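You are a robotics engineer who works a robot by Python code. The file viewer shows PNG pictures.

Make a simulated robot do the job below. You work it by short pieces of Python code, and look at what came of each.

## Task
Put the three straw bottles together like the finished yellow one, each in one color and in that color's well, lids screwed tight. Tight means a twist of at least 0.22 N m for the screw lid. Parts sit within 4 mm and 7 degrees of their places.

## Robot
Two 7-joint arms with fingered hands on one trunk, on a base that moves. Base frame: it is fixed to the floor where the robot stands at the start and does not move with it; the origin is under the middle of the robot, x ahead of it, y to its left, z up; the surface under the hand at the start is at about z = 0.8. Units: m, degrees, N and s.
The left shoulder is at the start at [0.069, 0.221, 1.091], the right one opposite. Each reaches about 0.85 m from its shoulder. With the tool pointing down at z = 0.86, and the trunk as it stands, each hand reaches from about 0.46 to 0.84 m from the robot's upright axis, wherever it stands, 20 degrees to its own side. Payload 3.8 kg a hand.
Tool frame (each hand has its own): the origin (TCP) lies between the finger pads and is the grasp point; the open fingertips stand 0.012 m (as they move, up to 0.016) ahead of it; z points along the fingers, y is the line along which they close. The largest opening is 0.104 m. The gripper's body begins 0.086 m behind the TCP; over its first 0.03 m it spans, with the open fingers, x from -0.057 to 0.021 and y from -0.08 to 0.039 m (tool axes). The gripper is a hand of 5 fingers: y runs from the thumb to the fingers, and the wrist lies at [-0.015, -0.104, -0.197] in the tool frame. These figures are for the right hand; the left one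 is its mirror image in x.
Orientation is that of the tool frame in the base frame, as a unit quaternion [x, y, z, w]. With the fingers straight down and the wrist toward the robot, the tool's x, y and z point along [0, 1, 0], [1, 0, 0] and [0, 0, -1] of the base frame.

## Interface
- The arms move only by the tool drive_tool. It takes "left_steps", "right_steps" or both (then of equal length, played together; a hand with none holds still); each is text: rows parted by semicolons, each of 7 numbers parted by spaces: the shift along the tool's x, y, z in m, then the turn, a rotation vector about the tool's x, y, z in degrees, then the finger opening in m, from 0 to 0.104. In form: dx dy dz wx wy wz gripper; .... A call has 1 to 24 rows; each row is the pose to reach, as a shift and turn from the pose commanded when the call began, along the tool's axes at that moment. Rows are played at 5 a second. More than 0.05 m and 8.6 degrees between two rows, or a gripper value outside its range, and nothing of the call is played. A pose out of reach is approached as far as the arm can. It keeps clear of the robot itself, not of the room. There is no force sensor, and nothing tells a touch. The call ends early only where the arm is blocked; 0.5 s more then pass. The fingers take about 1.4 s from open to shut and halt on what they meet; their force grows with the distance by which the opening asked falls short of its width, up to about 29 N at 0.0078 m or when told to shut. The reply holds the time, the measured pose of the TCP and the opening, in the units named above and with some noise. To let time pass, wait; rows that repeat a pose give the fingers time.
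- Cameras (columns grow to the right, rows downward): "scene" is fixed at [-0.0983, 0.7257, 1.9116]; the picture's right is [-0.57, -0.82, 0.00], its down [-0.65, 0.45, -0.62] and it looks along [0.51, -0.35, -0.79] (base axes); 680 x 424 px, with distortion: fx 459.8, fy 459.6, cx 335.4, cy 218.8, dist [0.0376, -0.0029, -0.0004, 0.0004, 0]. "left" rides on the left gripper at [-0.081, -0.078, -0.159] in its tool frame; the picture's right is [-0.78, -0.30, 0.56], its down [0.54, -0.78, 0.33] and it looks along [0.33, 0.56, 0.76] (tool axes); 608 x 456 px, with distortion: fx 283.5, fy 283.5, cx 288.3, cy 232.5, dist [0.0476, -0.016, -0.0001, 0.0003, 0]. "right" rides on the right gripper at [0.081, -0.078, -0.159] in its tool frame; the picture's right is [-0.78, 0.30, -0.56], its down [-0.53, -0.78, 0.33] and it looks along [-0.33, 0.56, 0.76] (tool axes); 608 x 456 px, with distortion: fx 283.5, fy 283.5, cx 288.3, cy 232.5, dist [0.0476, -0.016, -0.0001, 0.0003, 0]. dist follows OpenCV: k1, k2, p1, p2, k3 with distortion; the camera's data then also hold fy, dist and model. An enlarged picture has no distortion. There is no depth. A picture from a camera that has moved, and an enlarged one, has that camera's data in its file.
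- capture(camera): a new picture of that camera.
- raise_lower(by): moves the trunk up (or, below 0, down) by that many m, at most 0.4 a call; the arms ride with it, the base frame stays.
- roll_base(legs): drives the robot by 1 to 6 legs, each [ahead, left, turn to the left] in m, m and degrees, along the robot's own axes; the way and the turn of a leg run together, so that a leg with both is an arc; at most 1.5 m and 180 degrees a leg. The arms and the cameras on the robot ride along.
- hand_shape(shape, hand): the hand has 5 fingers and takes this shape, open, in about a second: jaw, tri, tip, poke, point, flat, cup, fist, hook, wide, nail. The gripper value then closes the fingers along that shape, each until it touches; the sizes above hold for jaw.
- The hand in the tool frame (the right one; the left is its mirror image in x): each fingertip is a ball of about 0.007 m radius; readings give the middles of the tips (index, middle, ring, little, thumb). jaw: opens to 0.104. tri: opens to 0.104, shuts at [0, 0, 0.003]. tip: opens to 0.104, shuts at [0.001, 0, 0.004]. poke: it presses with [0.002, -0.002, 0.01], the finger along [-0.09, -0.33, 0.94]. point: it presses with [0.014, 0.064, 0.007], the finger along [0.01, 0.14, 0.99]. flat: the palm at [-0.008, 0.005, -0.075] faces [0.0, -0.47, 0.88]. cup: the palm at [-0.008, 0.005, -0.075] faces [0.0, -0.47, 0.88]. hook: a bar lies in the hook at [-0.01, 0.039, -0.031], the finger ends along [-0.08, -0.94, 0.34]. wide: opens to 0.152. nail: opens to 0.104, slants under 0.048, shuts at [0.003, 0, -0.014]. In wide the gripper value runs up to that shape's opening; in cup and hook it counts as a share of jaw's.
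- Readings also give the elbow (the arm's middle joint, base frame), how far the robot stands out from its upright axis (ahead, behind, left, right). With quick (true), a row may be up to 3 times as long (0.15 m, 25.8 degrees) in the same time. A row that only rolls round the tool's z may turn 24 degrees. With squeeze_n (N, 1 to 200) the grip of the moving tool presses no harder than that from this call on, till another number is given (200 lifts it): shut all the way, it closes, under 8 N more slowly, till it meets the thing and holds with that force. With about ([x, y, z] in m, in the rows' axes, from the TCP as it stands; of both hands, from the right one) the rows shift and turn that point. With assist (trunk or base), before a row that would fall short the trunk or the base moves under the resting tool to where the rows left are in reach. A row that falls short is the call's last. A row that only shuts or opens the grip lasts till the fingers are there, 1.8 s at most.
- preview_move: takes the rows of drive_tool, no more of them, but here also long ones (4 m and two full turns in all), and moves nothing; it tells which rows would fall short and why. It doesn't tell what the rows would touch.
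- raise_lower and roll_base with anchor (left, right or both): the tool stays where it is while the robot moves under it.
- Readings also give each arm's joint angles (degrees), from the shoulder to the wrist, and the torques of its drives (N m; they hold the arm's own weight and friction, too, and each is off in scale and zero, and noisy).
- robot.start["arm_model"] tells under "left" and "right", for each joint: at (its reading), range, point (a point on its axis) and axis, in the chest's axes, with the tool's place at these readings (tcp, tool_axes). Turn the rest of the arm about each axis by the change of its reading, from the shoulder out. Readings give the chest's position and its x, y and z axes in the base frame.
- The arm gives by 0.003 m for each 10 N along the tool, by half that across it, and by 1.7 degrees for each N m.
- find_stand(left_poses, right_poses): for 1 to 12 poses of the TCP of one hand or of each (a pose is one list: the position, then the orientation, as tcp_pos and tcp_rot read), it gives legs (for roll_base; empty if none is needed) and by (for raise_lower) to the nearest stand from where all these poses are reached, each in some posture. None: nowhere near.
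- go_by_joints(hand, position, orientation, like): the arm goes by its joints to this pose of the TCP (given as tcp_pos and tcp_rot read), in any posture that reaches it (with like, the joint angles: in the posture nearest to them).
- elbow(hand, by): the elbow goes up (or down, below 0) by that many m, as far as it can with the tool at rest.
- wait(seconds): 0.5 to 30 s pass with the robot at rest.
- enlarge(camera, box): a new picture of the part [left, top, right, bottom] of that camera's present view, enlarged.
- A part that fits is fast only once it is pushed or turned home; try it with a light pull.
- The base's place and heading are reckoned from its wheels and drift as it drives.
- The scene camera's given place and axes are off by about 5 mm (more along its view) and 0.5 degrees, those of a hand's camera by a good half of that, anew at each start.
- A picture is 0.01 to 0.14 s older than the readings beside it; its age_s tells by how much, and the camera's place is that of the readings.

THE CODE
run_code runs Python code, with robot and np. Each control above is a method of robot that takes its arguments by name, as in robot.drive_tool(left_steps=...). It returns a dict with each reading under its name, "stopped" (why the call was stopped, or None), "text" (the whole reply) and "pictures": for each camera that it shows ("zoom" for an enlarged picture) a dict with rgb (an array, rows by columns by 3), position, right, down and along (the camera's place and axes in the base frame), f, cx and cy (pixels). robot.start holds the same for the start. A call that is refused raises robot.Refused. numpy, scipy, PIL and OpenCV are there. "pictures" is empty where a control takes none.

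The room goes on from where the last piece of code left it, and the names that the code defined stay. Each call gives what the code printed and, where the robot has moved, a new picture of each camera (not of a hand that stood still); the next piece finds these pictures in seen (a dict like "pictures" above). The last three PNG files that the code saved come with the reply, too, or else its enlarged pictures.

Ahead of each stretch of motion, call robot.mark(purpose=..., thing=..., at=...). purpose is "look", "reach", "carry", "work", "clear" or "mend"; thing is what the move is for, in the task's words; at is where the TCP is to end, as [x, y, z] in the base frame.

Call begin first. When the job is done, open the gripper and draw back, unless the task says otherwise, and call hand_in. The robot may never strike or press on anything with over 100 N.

Request:
begin()

```text
The code runs in /workdir/runs/start0.
clock: 0.0
left_tcp_pos: [0.3863, 0.4596, 1.089]
left_tcp_rot: [0.707, 0.707, 0.001, 0.0]
left_grip_width: 0.1039
left_shape: jaw
left_fingertips: [[-0.006, 0.0579, 0.0034], [0.0106, 0.0593, 0.0038], [0.0284, 0.0601, 0.0001], [0.0429, 0.0569, -0.0191], [-0.0006, -0.0594, 0.0015]]
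left_joint angles: [16.5, 71.0, 47.8, 114.6, 80.7, -109.0, 10.7]
left_joint torques: [7.06, 13.43, 5.2, 0.66, -0.12, 0.83, -0.08]
left_elbow: [0.0962, 0.5014, 1.0186]
right_tcp_pos: [0.4723, 0.0412, 1.0943]
right_tcp_rot: [0.707, 0.708, 0.0, 0.0]
right_grip_width: 0.1036
right_shape: jaw
right_fingertips: [[0.0059, 0.0576, 0.0031], [-0.0108, 0.0592, 0.0044], [-0.0277, 0.059, 0.0002], [-0.0434, 0.0568, -0.0187], [-0.0002, -0.0589, 0.0017]]
right_joint angles: [110.3, 14.7, -64.3, 102.0, -115.1, 111.2, -103.8]
right_joint torques: [16.65, 1.15, 5.0, -2.34, -0.61, -0.3, 0.11]
right_elbow: [0.3517, -0.2695, 1.1444]
trunk travel left (down, up): [-0.175, 0.281]
robot x, y, heading: [-0.0001, 0.0027, -0.1]
stands out: [0.549, 0.316, 0.568, 0.334]
chest position: [0.0299, -0.0, 1.099]
chest axes: [[0.9785, 0.0, -0.2062], [0.0, 1.0, -0.0001], [0.2062, 0.0001, 0.9785]]
at 0 s; pictures: scene, right, left
```

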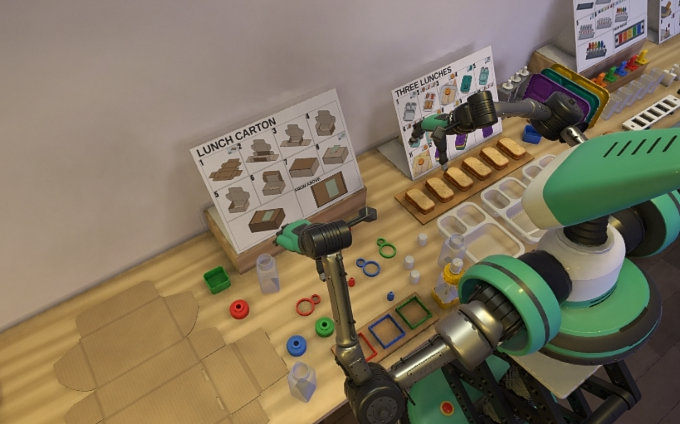

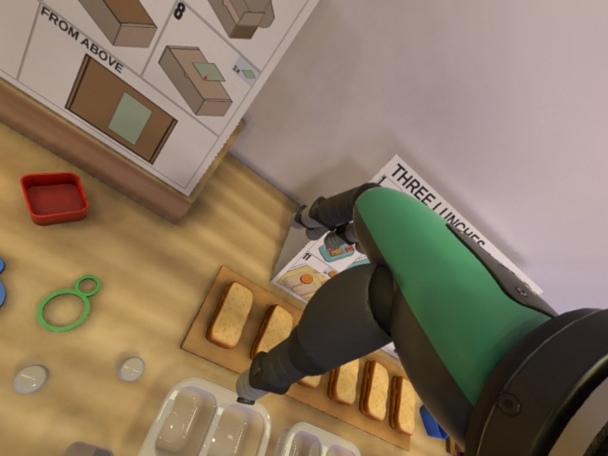

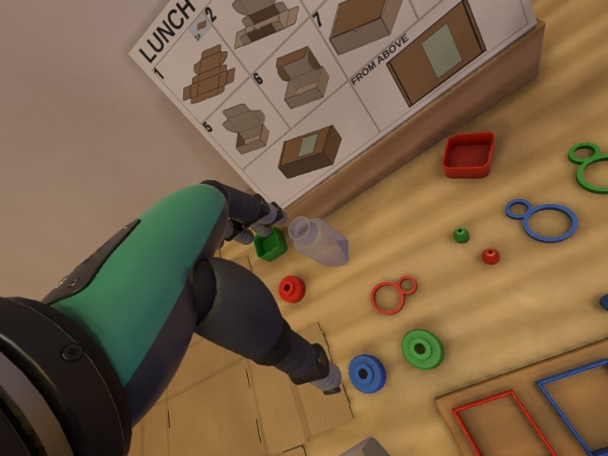

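```python
import numpy as np, cv2
from PIL import Image
print(robot.start.keys())
print(robot.start['pictures']['scene'].keys())
for k,v in robot.start['pictures'].items():
    print(k,{a:b for a,b in v.items() if a!='rgb'})
print(robot.start['arm_model'])
r=robot.enlarge(camera='scene',box=[190,220,500,424])
Image.fromarray(r['pictures']['zoom']['rgb']).save('a.png')
print(r['text'])
r=robot.enlarge(camera='scene',box=[390,220,500,330])
Image.fromarray(r['pictures']['zoom']['rgb']).save('b.png')
print({a:b for a,b in r['pictures']['zoom'].items() if a!='rgb'})
```

```text
dict_keys(['stopped', 'text', 'clock', 'left_tcp_pos', 'left_tcp_rot', 'left_grip_width', 'left_shape', 'left_fingertips', 'left_joint angles', 'left_joint torques', 'left_elbow', 'right_tcp_pos', 'right_tcp_rot', 'right_grip_width', 'right_shape', 'right_fingertips', 'right_joint angles', 'right_joint torques', 'right_elbow', 'trunk travel left (down, up)', 'robot x, y, heading', 'stands out', 'chest position', 'chest axes', 'pictures', 'arm_model'])
dict_keys(['position', 'right', 'down', 'along', 'f', 'cx', 'cy', 'fy', 'dist', 'model', 'age_s', 'rgb'])
scene {'position': array([-0.0983,  0.7257,  1.9116]), 'right': array([-0.5675, -0.8234,  0.    ]), 'down': array([-0.647 ,  0.4459, -0.6185]), 'along': array([ 0.5092, -0.351 , -0.7858]), 'f': 459.8, 'cx': 335.4, 'cy': 218.8, 'fy': 459.6, 'dist': array([ 0.0376, -0.0029, -0.0004,  0.0004,  0.    ]), 'model': 'radial', 'age_s': 0.037}
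right {'position': array([0.396 , 0.1223, 1.2535]), 'right': array([ 0.2949, -0.7771,  0.5561]), 'down': array([-0.7778, -0.5333, -0.3326]), 'along': array([ 0.5551, -0.3344, -0.7616]), 'f': 283.5, 'cx': 288.3, 'cy': 232.5, 'fy': 283.5, 'dist': array([ 0.0476, -0.016 , -0.0001,  0.0003,  0.    ]), 'model': 'radial', 'age_s': 0.041}
left {'position': array([0.308 , 0.3803, 1.2496]), 'right': array([-0.2968, -0.7762, -0.5563]), 'down': array([-0.7759,  0.5356, -0.3334]), 'along': array([ 0.5568,  0.3327, -0.7611]), 'f': 283.5, 'cx': 288.3, 'cy': 232.5, 'fy': 283.5, 'dist': array([ 0.0476, -0.016 , -0.0001,  0.0003,  0.    ]), 'model': 'radial', 'age_s': 0.024}
{'left': {'at': [16.55, 71.02, 47.81, 114.63, 80.72, -109.03, 10.67], 'range': [[-66.0, 170.0], [-23.0, 147.0], [-147.0, 147.0], [2.0, 144.0], [-164.0, 164.0], [-115.0, 115.0], [-172.0, 172.0]], 'point': [[0.0397, 0.1519, 0.0002], [0.0397, 0.221, 0.0002], [0.0478, 0.3038, -0.0271], [0.0799, 0.5042, -0.0652], [0.1261, 0.5142, 0.033], [0.2075, 0.4752, 0.2369], [0.249, 0.4752, 0.2008]], 'axis': [[0.0, -1.0, -0.0001], [0.9585, 0.0, 0.285], [-0.0927, -0.9457, 0.3116], [0.8912, -0.2184, -0.3975], [-0.3649, 0.1752, -0.9144], [-0.1221, -0.9827, -0.1396], [-0.7536, 0.0003, 0.6574]], 'slides': [False, False, False, False, False, False, False], 'tcp': [0.3504, 0.4601, 0.0655], 'tool_axes': [[0.0004, 1.0, 0.0001], [0.9785, -0.0004, 0.2062], [0.2062, 0.0, -0.9785]]}, 'right': {'at': [110.32, 14.69, -64.3, 101.99, -115.11, 111.21, -103.81], 'range': [[-66.0, 170.0], [-23.0, 147.0], [-147.0, 147.0], [2.0, 144.0], [-164.0, 164.0], [-115.0, 115.0], [-172.0, 172.0]], 'point': [[0.0397, -0.1522, 0.0002], [0.0397, -0.2212, 0.0002], [0.1191, -0.2435, 0.0296], [0.3064, -0.2695, 0.1127], [0.3198, -0.1765, 0.168], [0.2916, 0.0254, 0.2585],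 [0.3331, 0.0254, 0.2224]], 'axis': [[0.0, -1.0, -0.0001], [0.3476, 0.0001, -0.9377], [0.907, -0.2536, 0.3362], [-0.4163, -0.4196, 0.8066], [-0.1263, 0.9052, 0.4058], [-0.6387, 0.2388, -0.7315], [0.7533, 0.0002, -0.6577]], 'slides': [False, False, False, False, False, False, False], 'tcp': [0.4344, 0.0404, 0.087], 'tool_axes': [[-0.0001, 1.0, 0.0002], [0.9786, 0.0001, 0.2058], [0.2058, 0.0002, -0.9786]]}}
2.09 times; it has an f, cx and cy of its own
{'position': array([-0.0983,  0.7257,  1.9116]), 'right': array([-0.5675, -0.8234,  0.    ]), 'down': array([-0.647 ,  0.4459, -0.6185]), 'along': array([ 0.5092, -0.351 , -0.7858]), 'f': 1774.4, 'cx': -81.1, 'cy': -4.9, 'age_s': 0.037}
at 0 s; pictures: a.png, b.png
```

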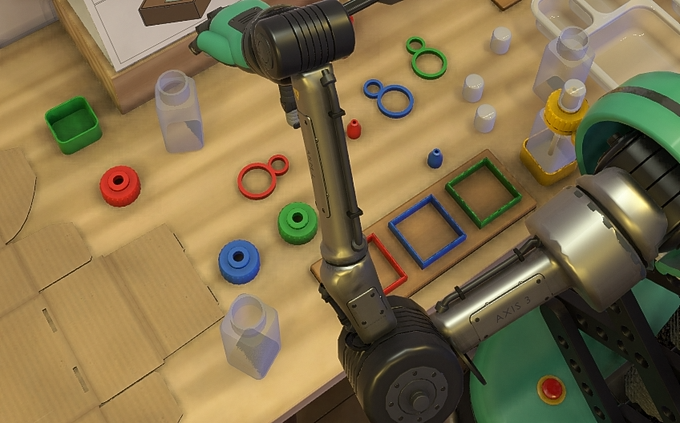

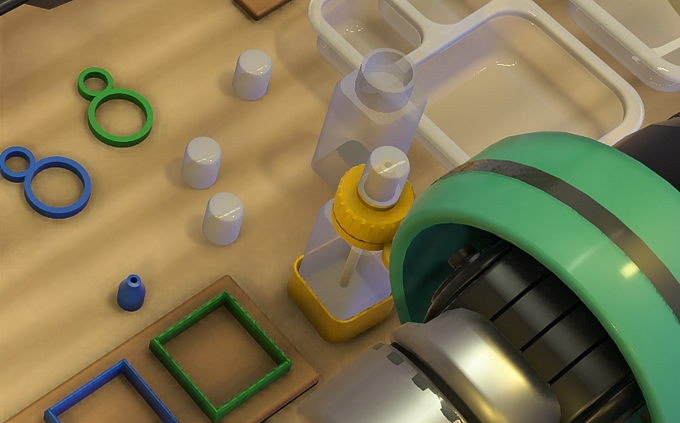

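```python
def zoom(cam,box,name):
    r=robot.enlarge(camera=cam,box=box)
    p=r['pictures']['zoom']
    Image.fromarray(p['rgb']).save(name)
    return p
z1=zoom('scene',[410,235,490,315],'a.png')
z2=zoom('scene',[470,30,680,180],'b.png')
z3=zoom('scene',[0,220,300,424],'c.png')
```

```text
at 0 s; pictures: a.png, b.png, c.png
```

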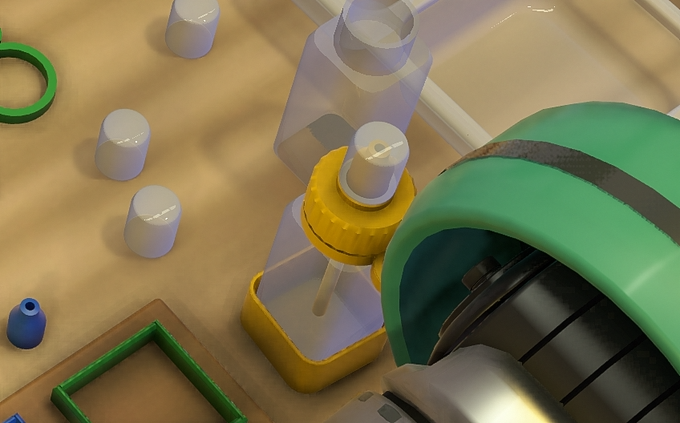

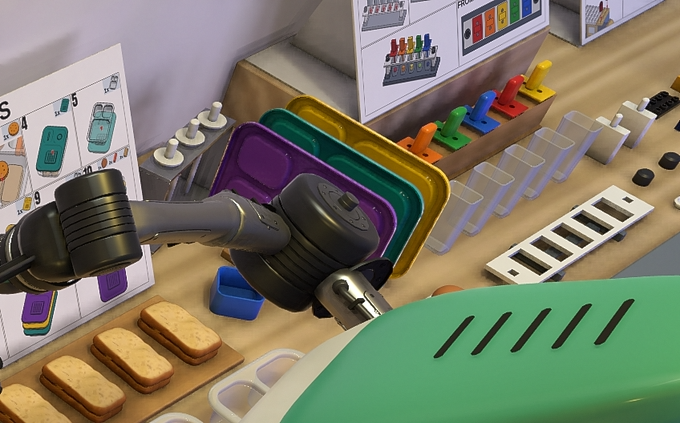

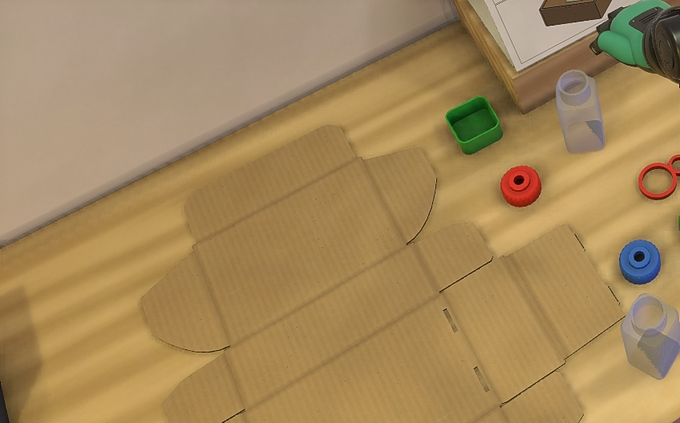

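```python
z4=zoom('left',[230,180,470,420],'a.png')
z5=zoom('left',[400,110,608,330],'b.png')
z6=zoom('right',[0,150,260,456],'c.png')
```

```text
at 0 s; pictures: a.png, b.png, c.png
```

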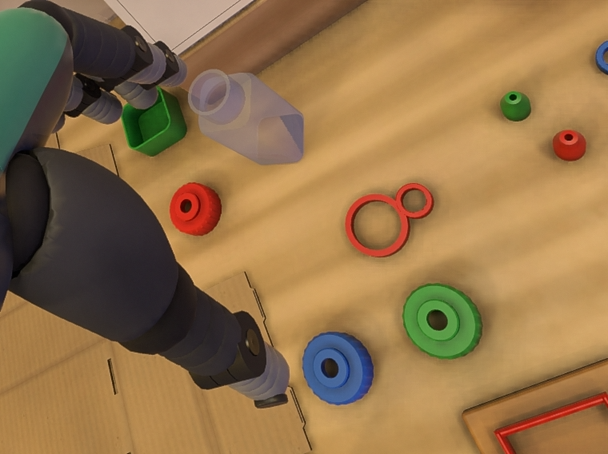

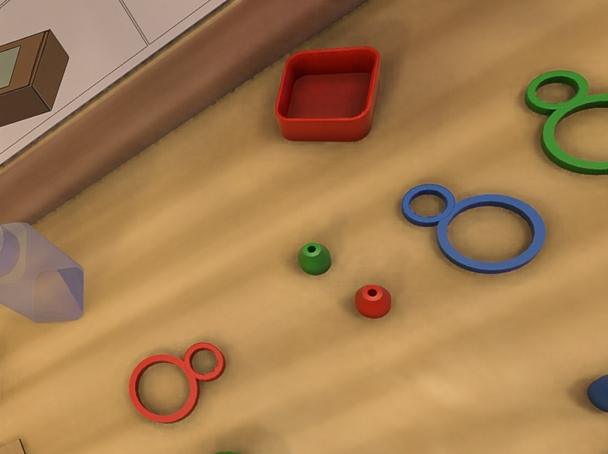

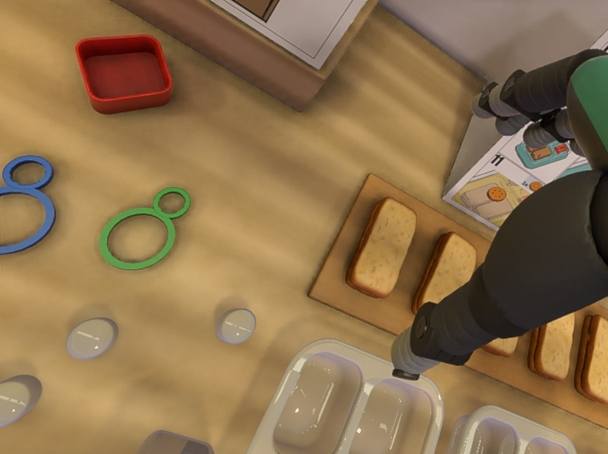

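```python
z7=zoom('scene',[490,50,570,110],'a.png')
z8=zoom('scene',[430,250,480,310],'b.png')
z9=zoom('scene',[330,280,450,375],'c.png')
```

```text
at 0 s; pictures: a.png, b.png, c.png
```

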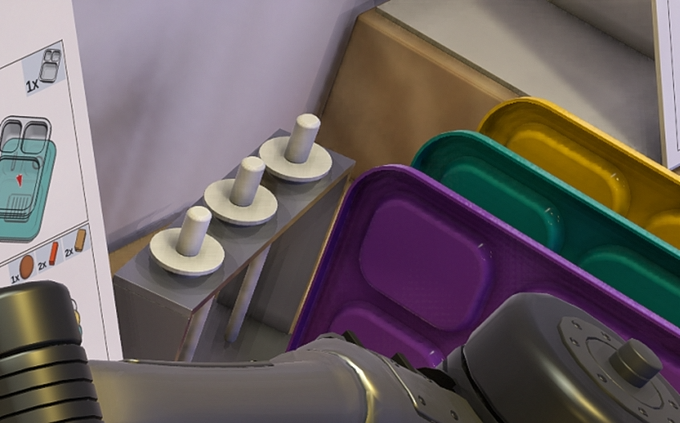

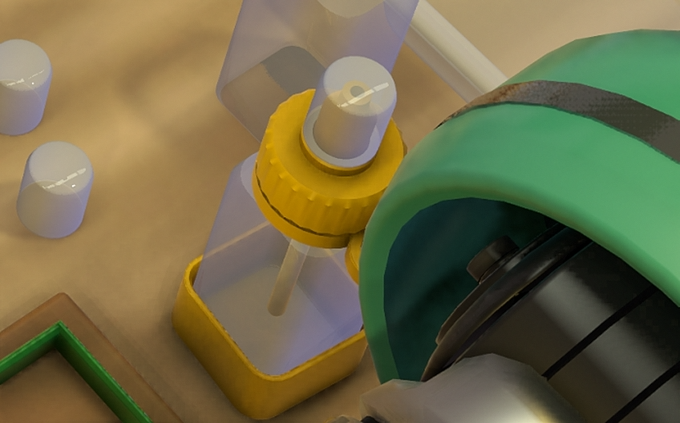

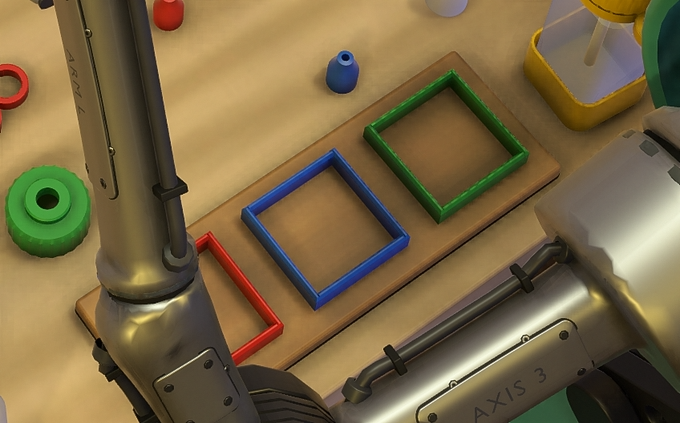

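```python
from scipy.spatial.transform import Rotation as Rot
def ray(p,u,v):
    if 'dist' in p and p.get('dist') is not None:
        K=np.array([[p['f'],0,p['cx']],[0,p.get('fy',p['f']),p['cy']],[0,0,1.]])
        x,y=cv2.undistortPoints(np.array([[[u,v]]],float),K,np.array(p['dist'],float))[0,0]
    else:
        x,y=(u-p['cx'])/p['f'],(v-p['cy'])/p['f']
    d=x*np.array(p['right'])+y*np.array(p['down'])+np.array(p['along'])
    return np.array(p['position']),d/np.linalg.norm(d)
def onz(p,u,v,z):
    o,d=ray(p,u,v); return o+d*(z-o[2])/d[2]
def proj(p,X):
    X=np.atleast_2d(X)-np.array(p['position'])
    c=np.stack([X@p['right'],X@p['down'],X@p['along']],1)
    x,y=c[:,0]/c[:,2],c[:,1]/c[:,2]
    if 'dist' in p and p.get('dist') is not None:
        k1,k2,p1,p2,k3=p['dist']; r2=x*x+y*y; s=1+k1*r2+k2*r2*r2
        x,y=x*s+2*p1*x*y+p2*(r2+2*x*x),y*s+p1*(r2+2*y*y)+2*p2*x*y
    return np.stack([p['f']*x+p['cx'],p.get('fy',p['f'])*y+p['cy']],1)
def tri(*obs):
    A=np.zeros((3,3));b=np.zeros(3);rs=[]
    for p,u,v in obs:
        o,d=ray(p,u,v);M=np.eye(3)-np.outer(d,d);A+=M;b+=M@o;rs.append((o,M))
    X=np.linalg.solve(A,b)
    return X,[float(np.linalg.norm(M@(X-o))) for o,M in rs]
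np.set_printoptions(precision=4,suppress=True,linewidth=160)
S0=robot.start['pictures']['scene'];L0=robot.start['pictures']['left'];R0=robot.start['pictures']['right']
zA=zoom('scene',[190,220,500,424],'a.png')
print('green ring big',tri((zA,429,64),(z6,138,238),(z5,598,133)))
print('green ring small',tri((zA,415,44),(z6,172,202),(z5,557,90)))
print('blue ring small',tri((zA,373,89),(z6,28,171),(z5,428,203)))
print('blue ring big',tri((zA,396,101),(z5,491,232)))
print('red ring big',tri((zA,257,180),(z4,377,223)))
print('red ring small',tri((zA,279,164),(z4,414,200)))
print('red lid hole',tri((zA,119,180),(z4,186,206)))
print('blue lid hole',tri((zA,238,257),(z4,330,368)))
print('green lid hole',tri((zA,297,219),(z4,437,319)))
print('red spout top',tri((zA,354,122),(z4,569,137)))
print('bottle top',tri((zA,172,83),(z4,210,91)))
print('cap1 top',tri((zA,501,35),(z6,238,325)))
print('cap2 top',tri((zA,474,82),(z6,91,338)))
for n,(u,v) in dict(gw1=(452,72),gw2=(526,153),gw3=(441,219),gw4=(366,130),bw1=(334,152),bw2=(408,239),bw3=(316,307),bw4=(244,212),rw1=(210,233),rw2=(281,329)).items():
    print(n,onz(z9,u,v,0.815))
print('yellow boot',onz(z8,262,420,0.8))
print('blue boot',onz(S0,532,139,0.8))
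print('straws',onz(z7,186,252,0.92),onz(z7,295,160,0.92))
print('edge',onz(S0,310,405,0.8),onz(S0,340,385,0.8))
```

```text
green ring big (array([0.4416, 0.1674, 0.7965]), [0.0022319226086718155, 0.0026914393262995394, 0.004079807894928129])
green ring small (array([0.4769, 0.1637, 0.7997]), [0.0021814049128893705, 0.0025017684023819556, 0.0029130398597587703])
blue ring small (array([0.4527, 0.2573, 0.7985]), [0.002998226039393636, 0.0015923602005704278, 0.004317838372806427])
blue ring big (array([0.4296, 0.2335, 0.7709]), [7.14663847710199e-05, 7.146638477104281e-05])
red ring big (array([0.4318, 0.4622, 0.7857]), [0.002332699325222288, 0.0023326993252223817])
red ring small (array([0.4338, 0.4269, 0.7884]), [0.002348847447755827, 0.0023488474477560035])
red lid hole (array([0.5199, 0.6119, 0.8134]), [0.003735515355952546, 0.0037355153559524043])
blue lid hole (array([0.3468, 0.5414, 0.8085]), [0.002109140144576538, 0.002109140144576714])
green lid hole (array([0.3493, 0.4542, 0.803 ]), [0.00182144864889695, 0.0018214486488971012])
red spout top (array([0.421 , 0.3136, 0.8026]), [0.0005179541698233284, 0.0005179541698233868])
bottle top (array([0.5454, 0.5063, 0.9135]), [0.003309984264564108, 0.0033099842645641243])
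cap1 top (array([0.4088, 0.065 , 0.8187]), [0.002291445745443818, 0.002291445745443951])
cap2 top (array([0.3689, 0.1495, 0.822 ]), [0.0017668200052067225, 0.0017668200052067134])
gw1 [0.2746 0.2098 0.815 ]
gw2 [0.2096 0.2091 0.815 ]
gw3 [0.2062 0.2768 0.815 ]
gw4 [0.274  0.2765 0.815 ]
bw1 [0.2736 0.3008 0.815 ]
bw2 [0.2076 0.3001 0.815 ]
bw3 [0.2056 0.368  0.815 ]
bw4 [0.2734 0.3667 0.815 ]
rw1 [0.2742 0.3903 0.815 ]
rw2 [0.2066 0.3917 0.815 ]
yellow boot [0.2059 0.1662 0.8   ]
blue boot [ 0.5234 -0.5455  0.8   ]
straws [ 0.6898 -0.552   0.92  ] [ 0.7119 -0.657   0.92  ]
edge [0.2022 0.5903 0.8   ] [0.2    0.5068 0.8   ]
at 0 s; pictures: a.png
```

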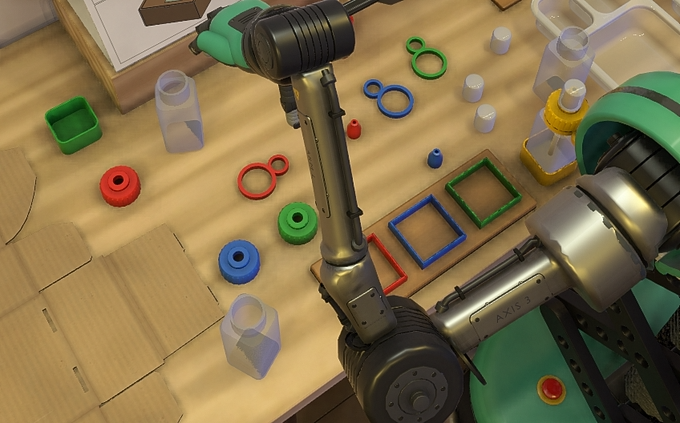

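```python
import time
SIZE={'scene':(680,424),'left':(608,456),'right':(608,456)}
def mosaic(cam,k=3,box=None):
    W,H=SIZE[cam]
    if box is None: box=[0,0,W,H]
    l,t,r,b=box
    tw,th=W/k,H/k
    nx=max(1,int(np.ceil((r-l)/(tw*0.93)-0.08)));ny=max(1,int(np.ceil((b-t)/(th*0.93)-0.08)))
    xs=np.linspace(l,max(l,r-tw),nx) if nx>1 else [min(max(0,(l+r-tw)/2),W-tw)]
    ys=np.linspace(t,max(t,b-th),ny) if ny>1 else [min(max(0,(t+b-th)/2),H-th)]
    tiles=[]
    for y in ys:
        for x in xs:
            tiles.append(robot.enlarge(camera=cam,box=[int(x),int(y),int(min(W,x+tw)),int(min(H,y+th))])['pictures']['zoom'])
    f=float(np.median([p['f'] for p in tiles]))
    x0=min((0-p['cx'])/p['f'] for p in tiles);x1=max((p['rgb'].shape[1]-1-p['cx'])/p['f'] for p in tiles)
    y0=min((0-p['cy'])/p['f'] for p in tiles);y1=max((p['rgb'].shape[0]-1-p['cy'])/p['f'] for p in tiles)
    cx,cy=-x0*f,-y0*f;w,h=int((x1-x0)*f)+1,int((y1-y0)*f)+1
    acc=np.zeros((h,w,3),np.float32);ws=np.zeros((h,w),np.float32)
    for p in tiles:
        s=f/p['f'];M=np.array([[s,0,cx-s*p['cx']],[0,s,cy-s*p['cy']]])
        hh,ww=p['rgb'].shape[:2]
        wt=np.minimum.outer(np.minimum(np.arange(hh),np.arange(hh)[::-1]),np.minimum(np.arange(ww),np.arange(ww)[::-1])).astype(np.float32)**2+1e-3
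        wt[:1]=0;wt[-1:]=0;wt[:,:1]=0;wt[:,-1:]=0
        im=cv2.warpAffine(p['rgb'].astype(np.float32),M,(w,h),flags=cv2.INTER_CUBIC,borderMode=cv2.BORDER_REPLICATE);wt=cv2.warpAffine(wt,M,(w,h))
        acc+=im*wt[...,None];ws+=wt
    out=dict(rgb=np.clip(acc/np.maximum(ws,1e-9)[...,None],0,255).astype(np.uint8),f=f,cx=cx,cy=cy,cam=cam)
    for a in('position','right','down','along'): out[a]=np.mean([p[a] for p in tiles],0)
    out['spread']=np.std([p['position'] for p in tiles],0)
    return out
def ortho(p,x0,x1,y0,y1,z,res=0.0005):
    # picture: up=+x, left=+y
    xs=np.arange(x1,x0,-res);ys=np.arange(y1,y0,-res)
    X,Y=np.meshgrid(xs,ys,indexing='ij')
    uv=proj(p,np.stack([X.ravel(),Y.ravel(),np.full(X.size,z)],1)).reshape(*X.shape,2).astype(np.float32)
    return cv2.remap(p['rgb'],uv[...,0],uv[...,1],cv2.INTER_CUBIC)
def save(im,n): Image.fromarray(im['rgb'] if isinstance(im,dict) else im).save(n)
t=time.time()
MS0=mosaic('scene',4,[130,40,620,424]);print(time.time()-t,MS0['rgb'].shape,MS0['f'])
ML0=mosaic('left',3);MR0=mosaic('right',3);print(time.time()-t,ML0['spread'])
save(ortho(MS0,0.15,0.75,-0.05,0.75,0.795),'a.png')
save(ortho(ML0,0.15,0.75,-0.05,0.75,0.795),'b.png')
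save(ortho(MR0,0.15,0.75,-0.45,0.35,0.795),'c.png')
```

```text
11.275368690490723 (1531, 1951, 3) 1842.5
32.19833254814148 [0. 0. 0.]
at 0 s; pictures: a.png, b.png, c.png
```

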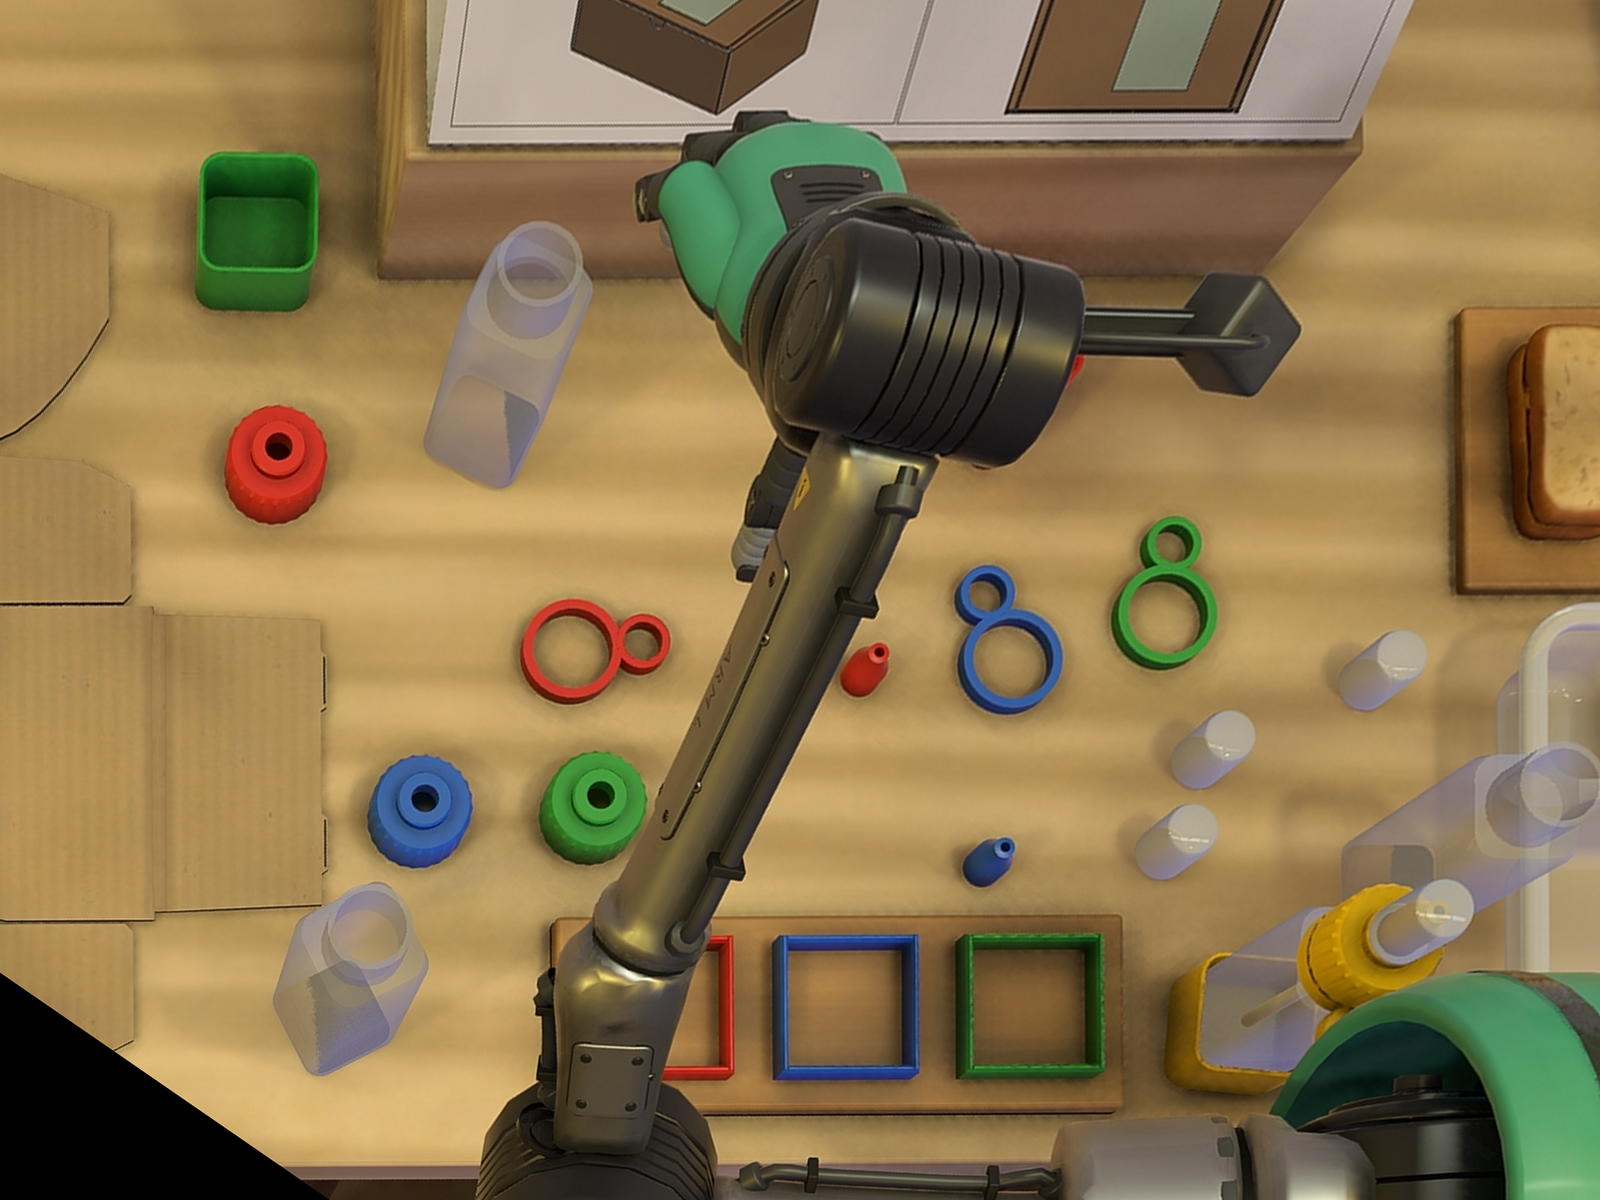

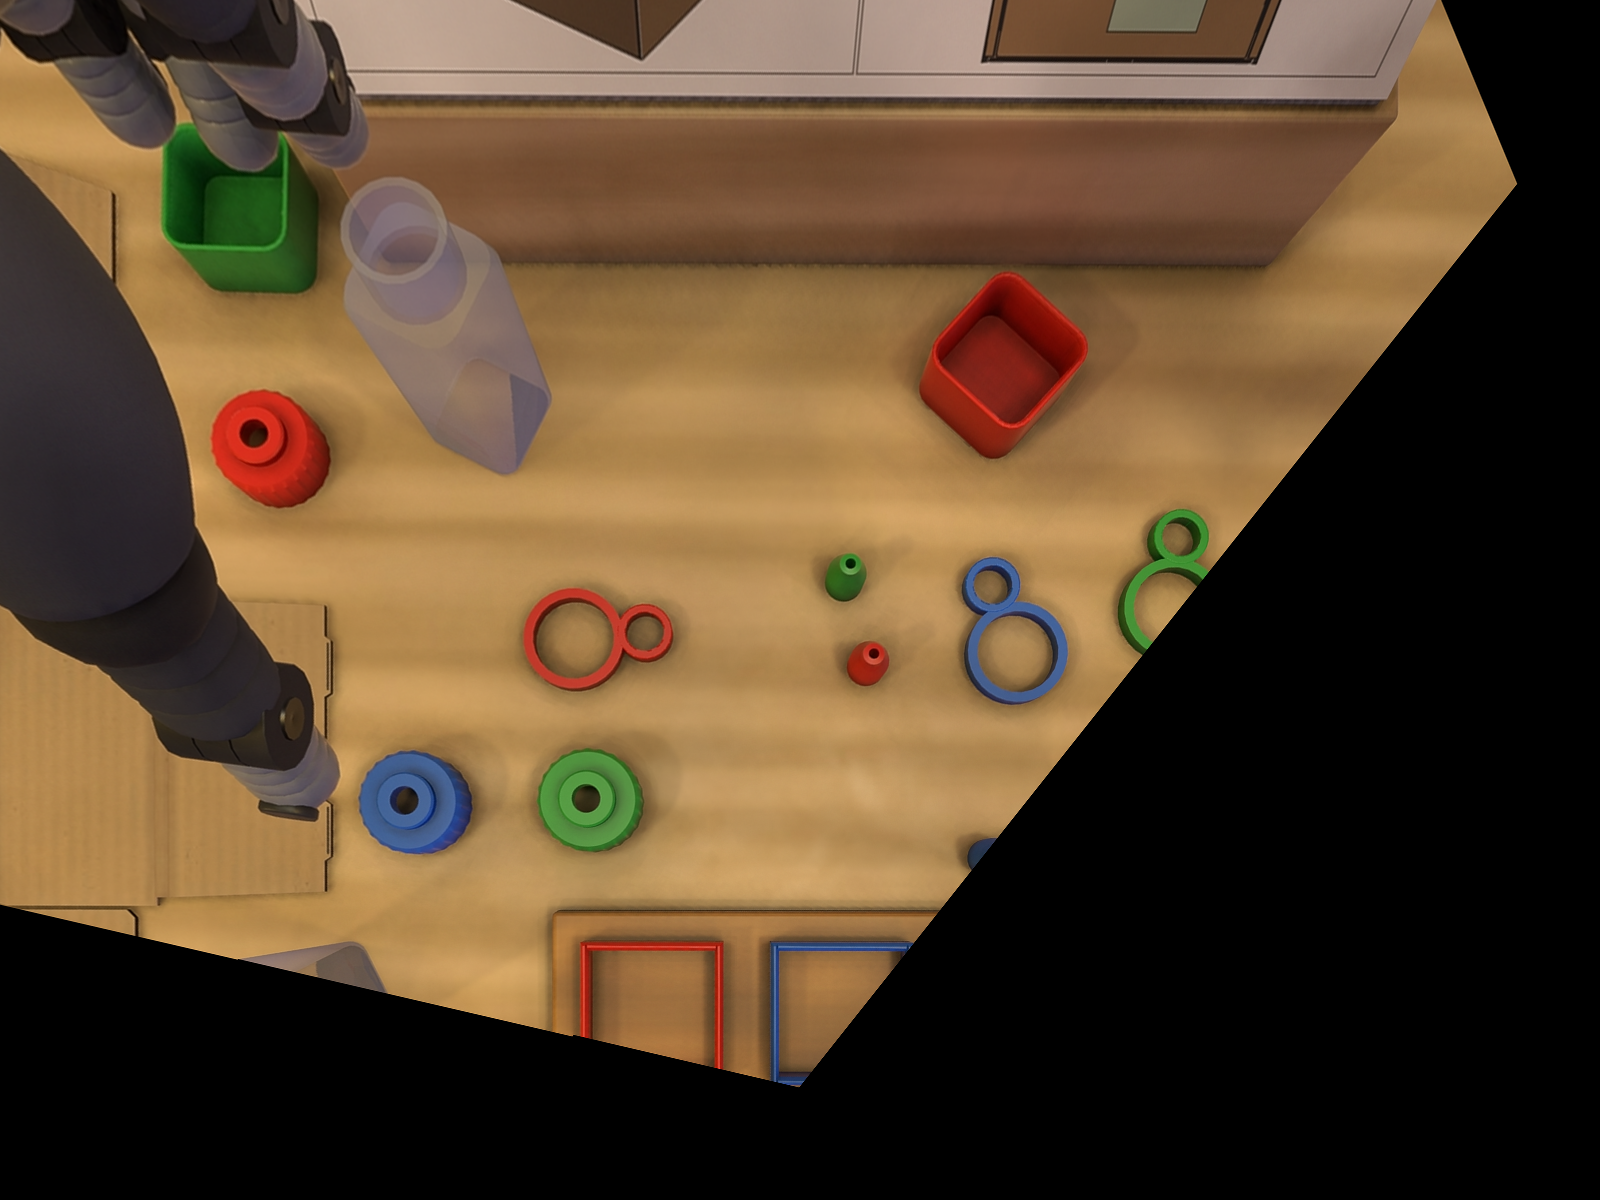

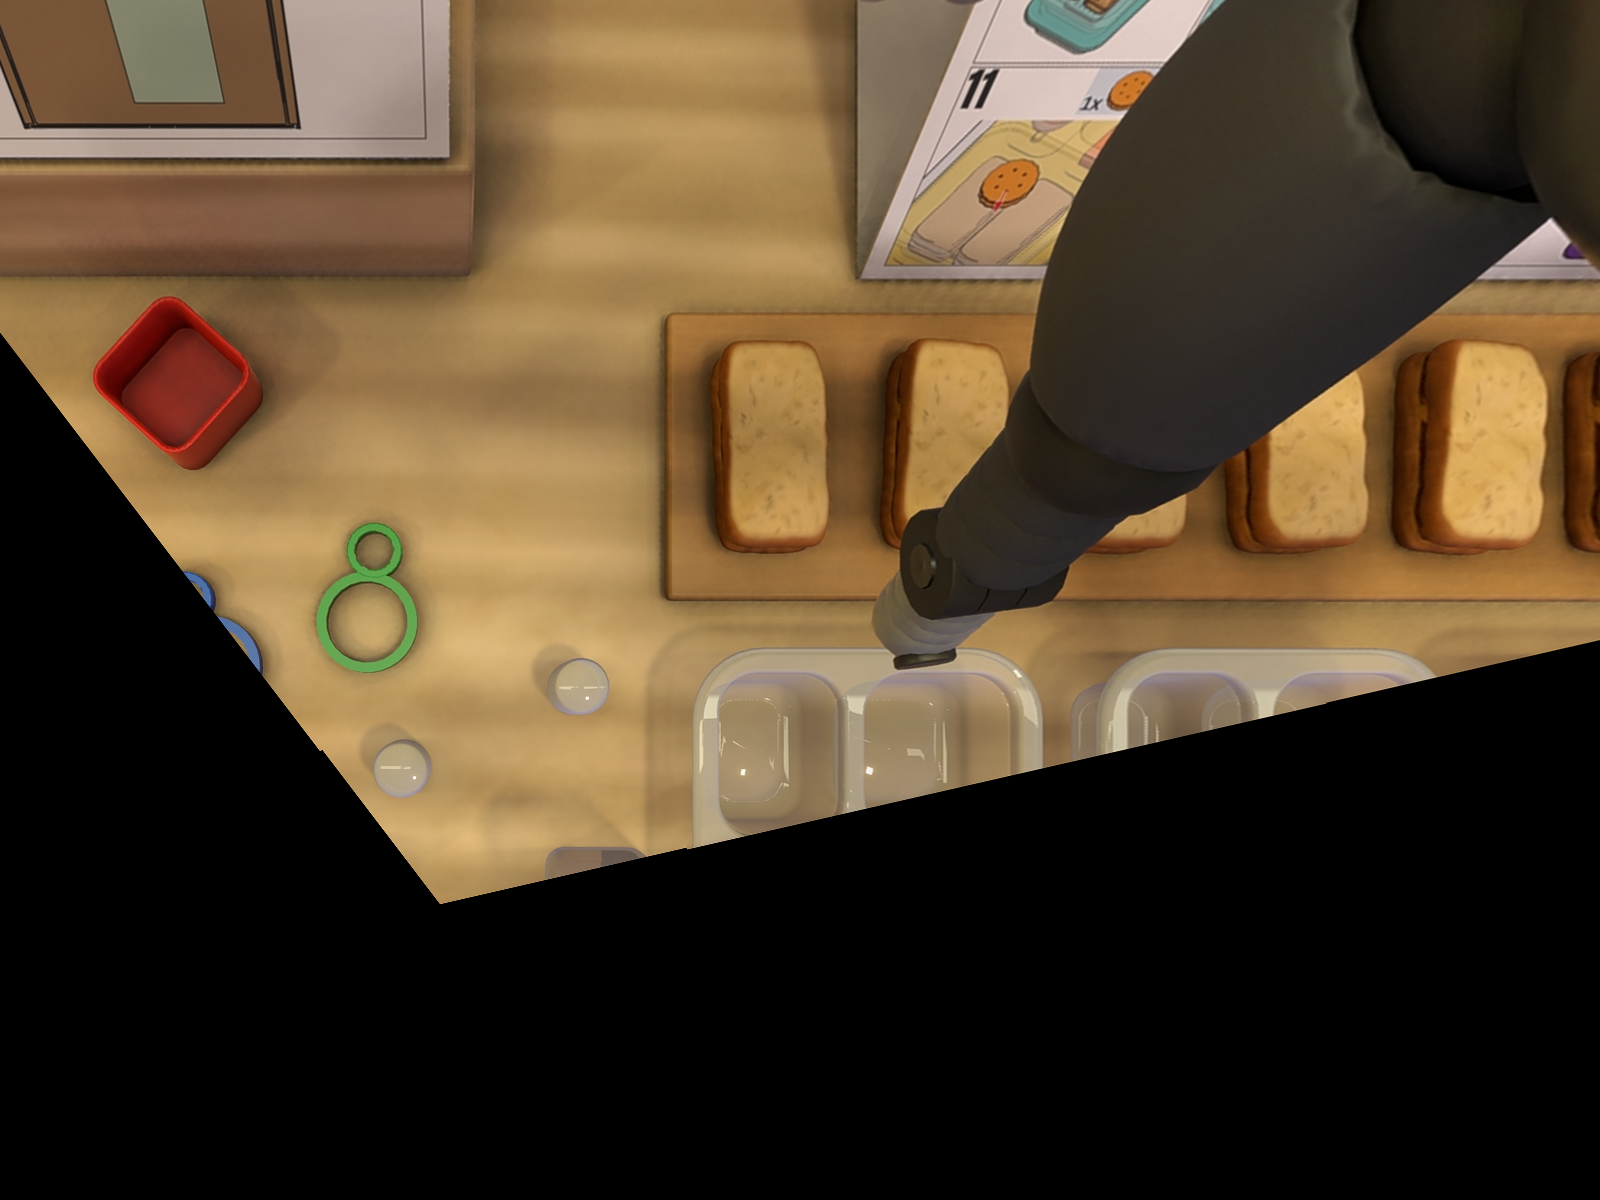

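```python
from scipy.optimize import least_squares
def op(p,u,v,y1=0.75,x1=0.75,z=0.795,res=0.0005):
    return proj(p,[x1-v*res,y1-u*res,z])[0]
man={
'redlid':dict(S=(278,446),L=(254,432)),'bluelid':dict(S=(425,799),L=(404,799)),'greenlid':dict(S=(600,794),L=(586,798)),
'redsp':dict(S=(878,652),L=(873,653)),'b2':dict(S=(539,264),L=(394,229)),
'grb':dict(S=(1165,615),R=(367,621)),'grs':dict(S=(1172,542),R=(375,549),L=(1180,536)),'brs':dict(S=(986,592),L=(992,584)),
'rrb':dict(S=(571,649),L=(574,638)),'rrs':dict(S=(644,641),L=(645,631)),'brb':dict(S=(1011,659),L=(1017,651)),
'pf':dict(S=(1341,122),L=(1377,76),R=(425,138)),'bbl':dict(S=(1006,112),L=(983,62),R=(23,127)),'bbr':dict(S=(1241,111),L=(1257,63),R=(299,128)),
'sbl':dict(S=(1114,90),L=(1108,31),R=(133,103)),'sbr':dict(S=(1189,90),L=(1197,32),R=(224,102)),'pc':dict(S=(1355,138),L=(1384,101),R=(449,157)),
'cap1':dict(S=(1402,654),R=(581,686)),'cap2':dict(S=(1232,734),R=(402,767)),'boxtip':dict(S=(717,113),L=(641,59)),
'cb1':dict(S=(154,606),),'cb2':dict(S=(324,905),L=(326,891)),'cb3':dict(S=(108,213),L=(112,192)),'cb4':dict(S=(154,919),L=(158,905)),
}
V0=dict(S=MS0,L=ML0,R=MR0)
obs0={n:{c:op(V0[c],*uv,y1=0.35 if c=='R' else 0.75) for c,uv in d.items()} for n,d in man.items() if len(d)>1}
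for n,d in obs0.items(): print(n,*tri(*[(V0[c],*uv) for c,uv in d.items()]))
def planeview(p,o,a,b,w,h,res):
    U,Vv=np.meshgrid(np.arange(w)*res,np.arange(h)*res)
    X=o+U[...,None]*a+Vv[...,None]*b
    uv=proj(p,X.reshape(-1,3)).reshape(h,w,2).astype(np.float32)
    return cv2.remap(p['rgb'],uv[...,0],uv[...,1],cv2.INTER_CUBIC),uv
```

```text
redlid [0.5217 0.6129 0.8117] [0.0036374678444352736, 0.0036374678444353685]
bluelid [0.3469 0.5411 0.8097] [0.0025721361171634296, 0.0025721361171633966]
greenlid [0.3487 0.454  0.8082] [0.001310621416546993, 0.001310621416547093]
redsp [0.4212 0.314  0.8018] [0.0007184707600774485, 0.0007184707600774279]
b2 [0.5438 0.5065 0.9167] [0.0033449177786091214, 0.0033449177786090607]
grb [0.4407 0.1673 0.7959] [0.0014394006487382816, 0.0014394006487382397]
grs [0.4777 0.1632 0.7982] [0.0021217037816104213, 0.002804375666973362, 0.0031154458389738193]
brs [0.4656 0.2473 0.7715] [0.00020626732307807202, 0.00020626732307818229]
rrb [0.4311 0.4634 0.7874] [0.0021090733555502285, 0.0021090733555503612]
rrs [0.4343 0.4272 0.789 ] [0.0020657054345740488, 0.002065705434574155]
brb [0.43   0.2353 0.7742] [0.00022680196130670955, 0.00022680196130671769]
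pf [0.6194 0.1349 0.8959] [0.0026174951199129503, 0.0027128721588075802, 0.001135824415873504]
bbl [0.6211 0.2893 0.9   ] [0.0026386396031319696, 0.003176257590296326, 0.0008761789939295738]
bbr [0.6211 0.1833 0.8998] [0.001981639866054462, 0.002426592019268591, 0.001227981640370395]
sbl [0.6252 0.2443 0.9081] [0.002483736308266927, 0.002986011521355477, 0.0010636890207073467]
sbr [0.6259 0.2103 0.9072] [0.0023682459820470784, 0.0026890167284914037, 0.0008964374787915508]
pc [0.6168 0.1255 0.8882] [0.001393840941808161, 0.0019558596957535515, 0.0012238460588974598]
cap1 [0.4079 0.065  0.824 ] [0.00214440026958552, 0.0021444002695855196]
cap2 [0.3695 0.1483 0.8237] [0.0014122380578410817, 0.001412238057840932]
boxtip [0.6264 0.4196 0.8944] [0.0030944891742962772, 0.003094489174296199]
cb2 [0.3023 0.5885 0.7882] [0.0026711211173913885, 0.0026711211173915095]
cb3 [0.6512 0.6953 0.7914] [0.0045221424734428715, 0.004522142473442874]
cb4 [0.2952 0.6738 0.7882] [0.0025480366712717145, 0.0025480366712716676]
at 0 s; pictures: none, as the robot has not moved
```

```python
pb=np.array([np.sin(np.radians(25)),0,np.cos(np.radians(25))])
po=np.array([0.617,0.58,0.888])+pb*0.34
sift=cv2.SIFT_create(contrastThreshold=0.03)
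def feats(p,o,a,b,w,h,res):
    im,uv=planeview(p,o,a,b,w,h,res)
    g=cv2.cvtColor(im,cv2.COLOR_RGB2GRAY)
    k,d=sift.detectAndCompute(g,None)
    pts=np.array([q.pt for q in k])
    return im,pts,d
def match(f1,f2,maxd=60):
    m=cv2.BFMatcher().knnMatch(f1[2],f2[2],k=2)
    g=[(a.queryIdx,a.trainIdx) for a,b in m if a.distance<0.75*b.distance and np.linalg.norm(f1[1][a.queryIdx]-f2[1][a.trainIdx])<maxd]
    if len(g)<8: return np.zeros((0,2)),np.zeros((0,2))
    g=np.array(g);a,b=f1[1][g[:,0]],f2[1][g[:,1]]
    H,inl=cv2.findHomography(a,b,cv2.RANSAC,1.2);inl=inl.ravel()>0
    return a[inl],b[inl]
PA=(po,np.array([0,-1.,0]),-pb,1000,720,0.0005)
F0={c:feats(V0[c],*PA) for c in V0}
save(np.vstack([F0[c][0] for c in 'SLR'])[::2,::2].copy(),'a.png')
def back(p,pts,P): return proj(p,P[0]+pts[:,:1]*P[5]*P[1]+pts[:,1:]*P[5]*P[2])
pm={}
for c1,c2 in('SL','SR','LR'):
    a,b=match(F0[c1],F0[c2]);print(c1,c2,len(a))
    pm[c1+c2]=(back(V0[c1],a,PA),back(V0[c2],b,PA))
    X=np.array([tri((V0[c1],*u),(V0[c2],*v))[0] for u,v in zip(*pm[c1+c2])])
    print(np.linalg.lstsq(np.c_[X[:,1]-0.35,X[:,2]-0.888,np.ones(len(X))],X[:,0],rcond=None)[0])
```

```text
S L 258
[0.0429 0.5496 0.6164]
S R 101
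[-0.0253  0.5746  0.6176]
L R 85
[-0.015   0.5753  0.61  ]
at 0 s; pictures: a.png
```

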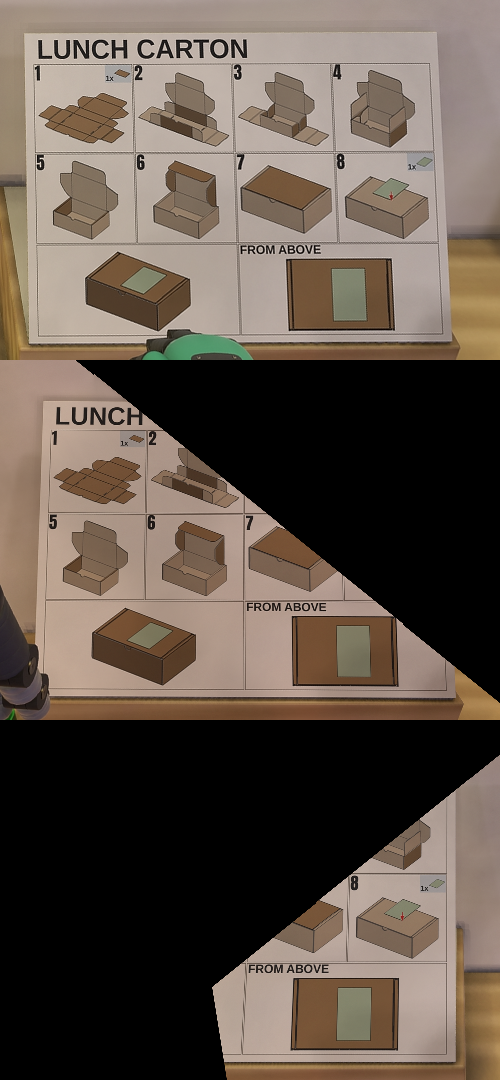

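```python
AM=robot.start['arm_model']
def rotm(ax,a):
    ax=np.array(ax,float);ax/=np.linalg.norm(ax);K=np.array([[0,-ax[2],ax[1]],[ax[2],0,-ax[0]],[-ax[1],ax[0],0]])
    return np.eye(3)+np.sin(a)*K+(1-np.cos(a))*K@K
def fk(h,q):
    m=AM[h];R=np.eye(3);t=np.zeros(3);pts=[];axs=[]
    for i in range(7):
        p=np.array(m['point'][i]);a=np.array(m['axis'][i])
        pts.append(R@p+t);axs.append(R@a)
        Ri=rotm(a,np.radians(q[i]-m['at'][i]));t=R@(p-Ri@p)+t;R=R@Ri
    return R@np.array(m['tcp'])+t,R@np.array(m['tool_axes']).T,np.array(pts),np.array(axs)
st=robot.start
Cp=np.array(st['chest position']);Cr=np.array(st['chest axes']).T
for h in('left','right'):
    p,R,pts,axs=fk(h,st[h+'_joint angles']);print(Cp+Cr@p,st[h+'_tcp_pos'],Cp+Cr@pts[3],st[h+'_elbow'])
def Rdown(yaw,pitch=0,roll=0):
    # yaw: heading of tool y. pitch>0: fingers swing forward (along tool y)
    return Rot.from_euler('z',yaw,degrees=True).as_matrix()@np.array([[0,1,0],[1,0,0],[0,0,-1.]]).T@Rot.from_euler('xy',[-pitch,roll],degrees=True).as_matrix()
def quat(R): return [float(v) for v in Rot.from_matrix(R).as_quat()]
def pose(p,yaw,pitch=0): return [float(v) for v in p]+quat(Rdown(yaw,pitch))
print(robot.find_stand(right_poses=[pose([0.53,-0.555,0.82],-30)])['text'])
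print(robot.find_stand(right_poses=[pose([0.53,-0.555,0.82],0)],left_poses=[pose([0.69,-0.55,0.94],-10),pose([0.69,-0.55,1.06],-10)])['text'])
print(robot.find_stand(right_poses=[pose([0.24,0.33,0.83],30),pose([0.24,0.24,1.05],30),pose([0.28,0.05,0.9],0),pose([0.56,0.25,0.82],45)],left_poses=[pose([0.24,0.33,0.83],-30),pose([0.24,0.42,1.05],-30),pose([0.62,0.62,0.82],0),pose([0.25,0.58,0.9],-30)])['text'])
z=zoom('scene',[480,140,680,424],'a.png');z=zoom('scene',[280,340,560,424],'b.png')
save(ortho(MS0,0.15,0.9,-0.9,0.1,0.795,0.001),'c.png')
```

```text
[0.3864 0.4602 1.0904] [0.3863, 0.4596, 1.089] [0.0946 0.5042 1.0186] [0.0962, 0.5014, 1.0186]
[0.4729 0.0404 1.0944] [0.4723, 0.0412, 1.0943] [ 0.353  -0.2695  1.146 ] [0.3517, -0.2695, 1.1444]
legs: []
by: 0.0
legs: [[0.0, -0.45, 0.0], [0.0, 0.0, -30.0]]
by: 0.0
legs: None
by: None
at 0 s; pictures: scene, a.png, b.png, c.png
```

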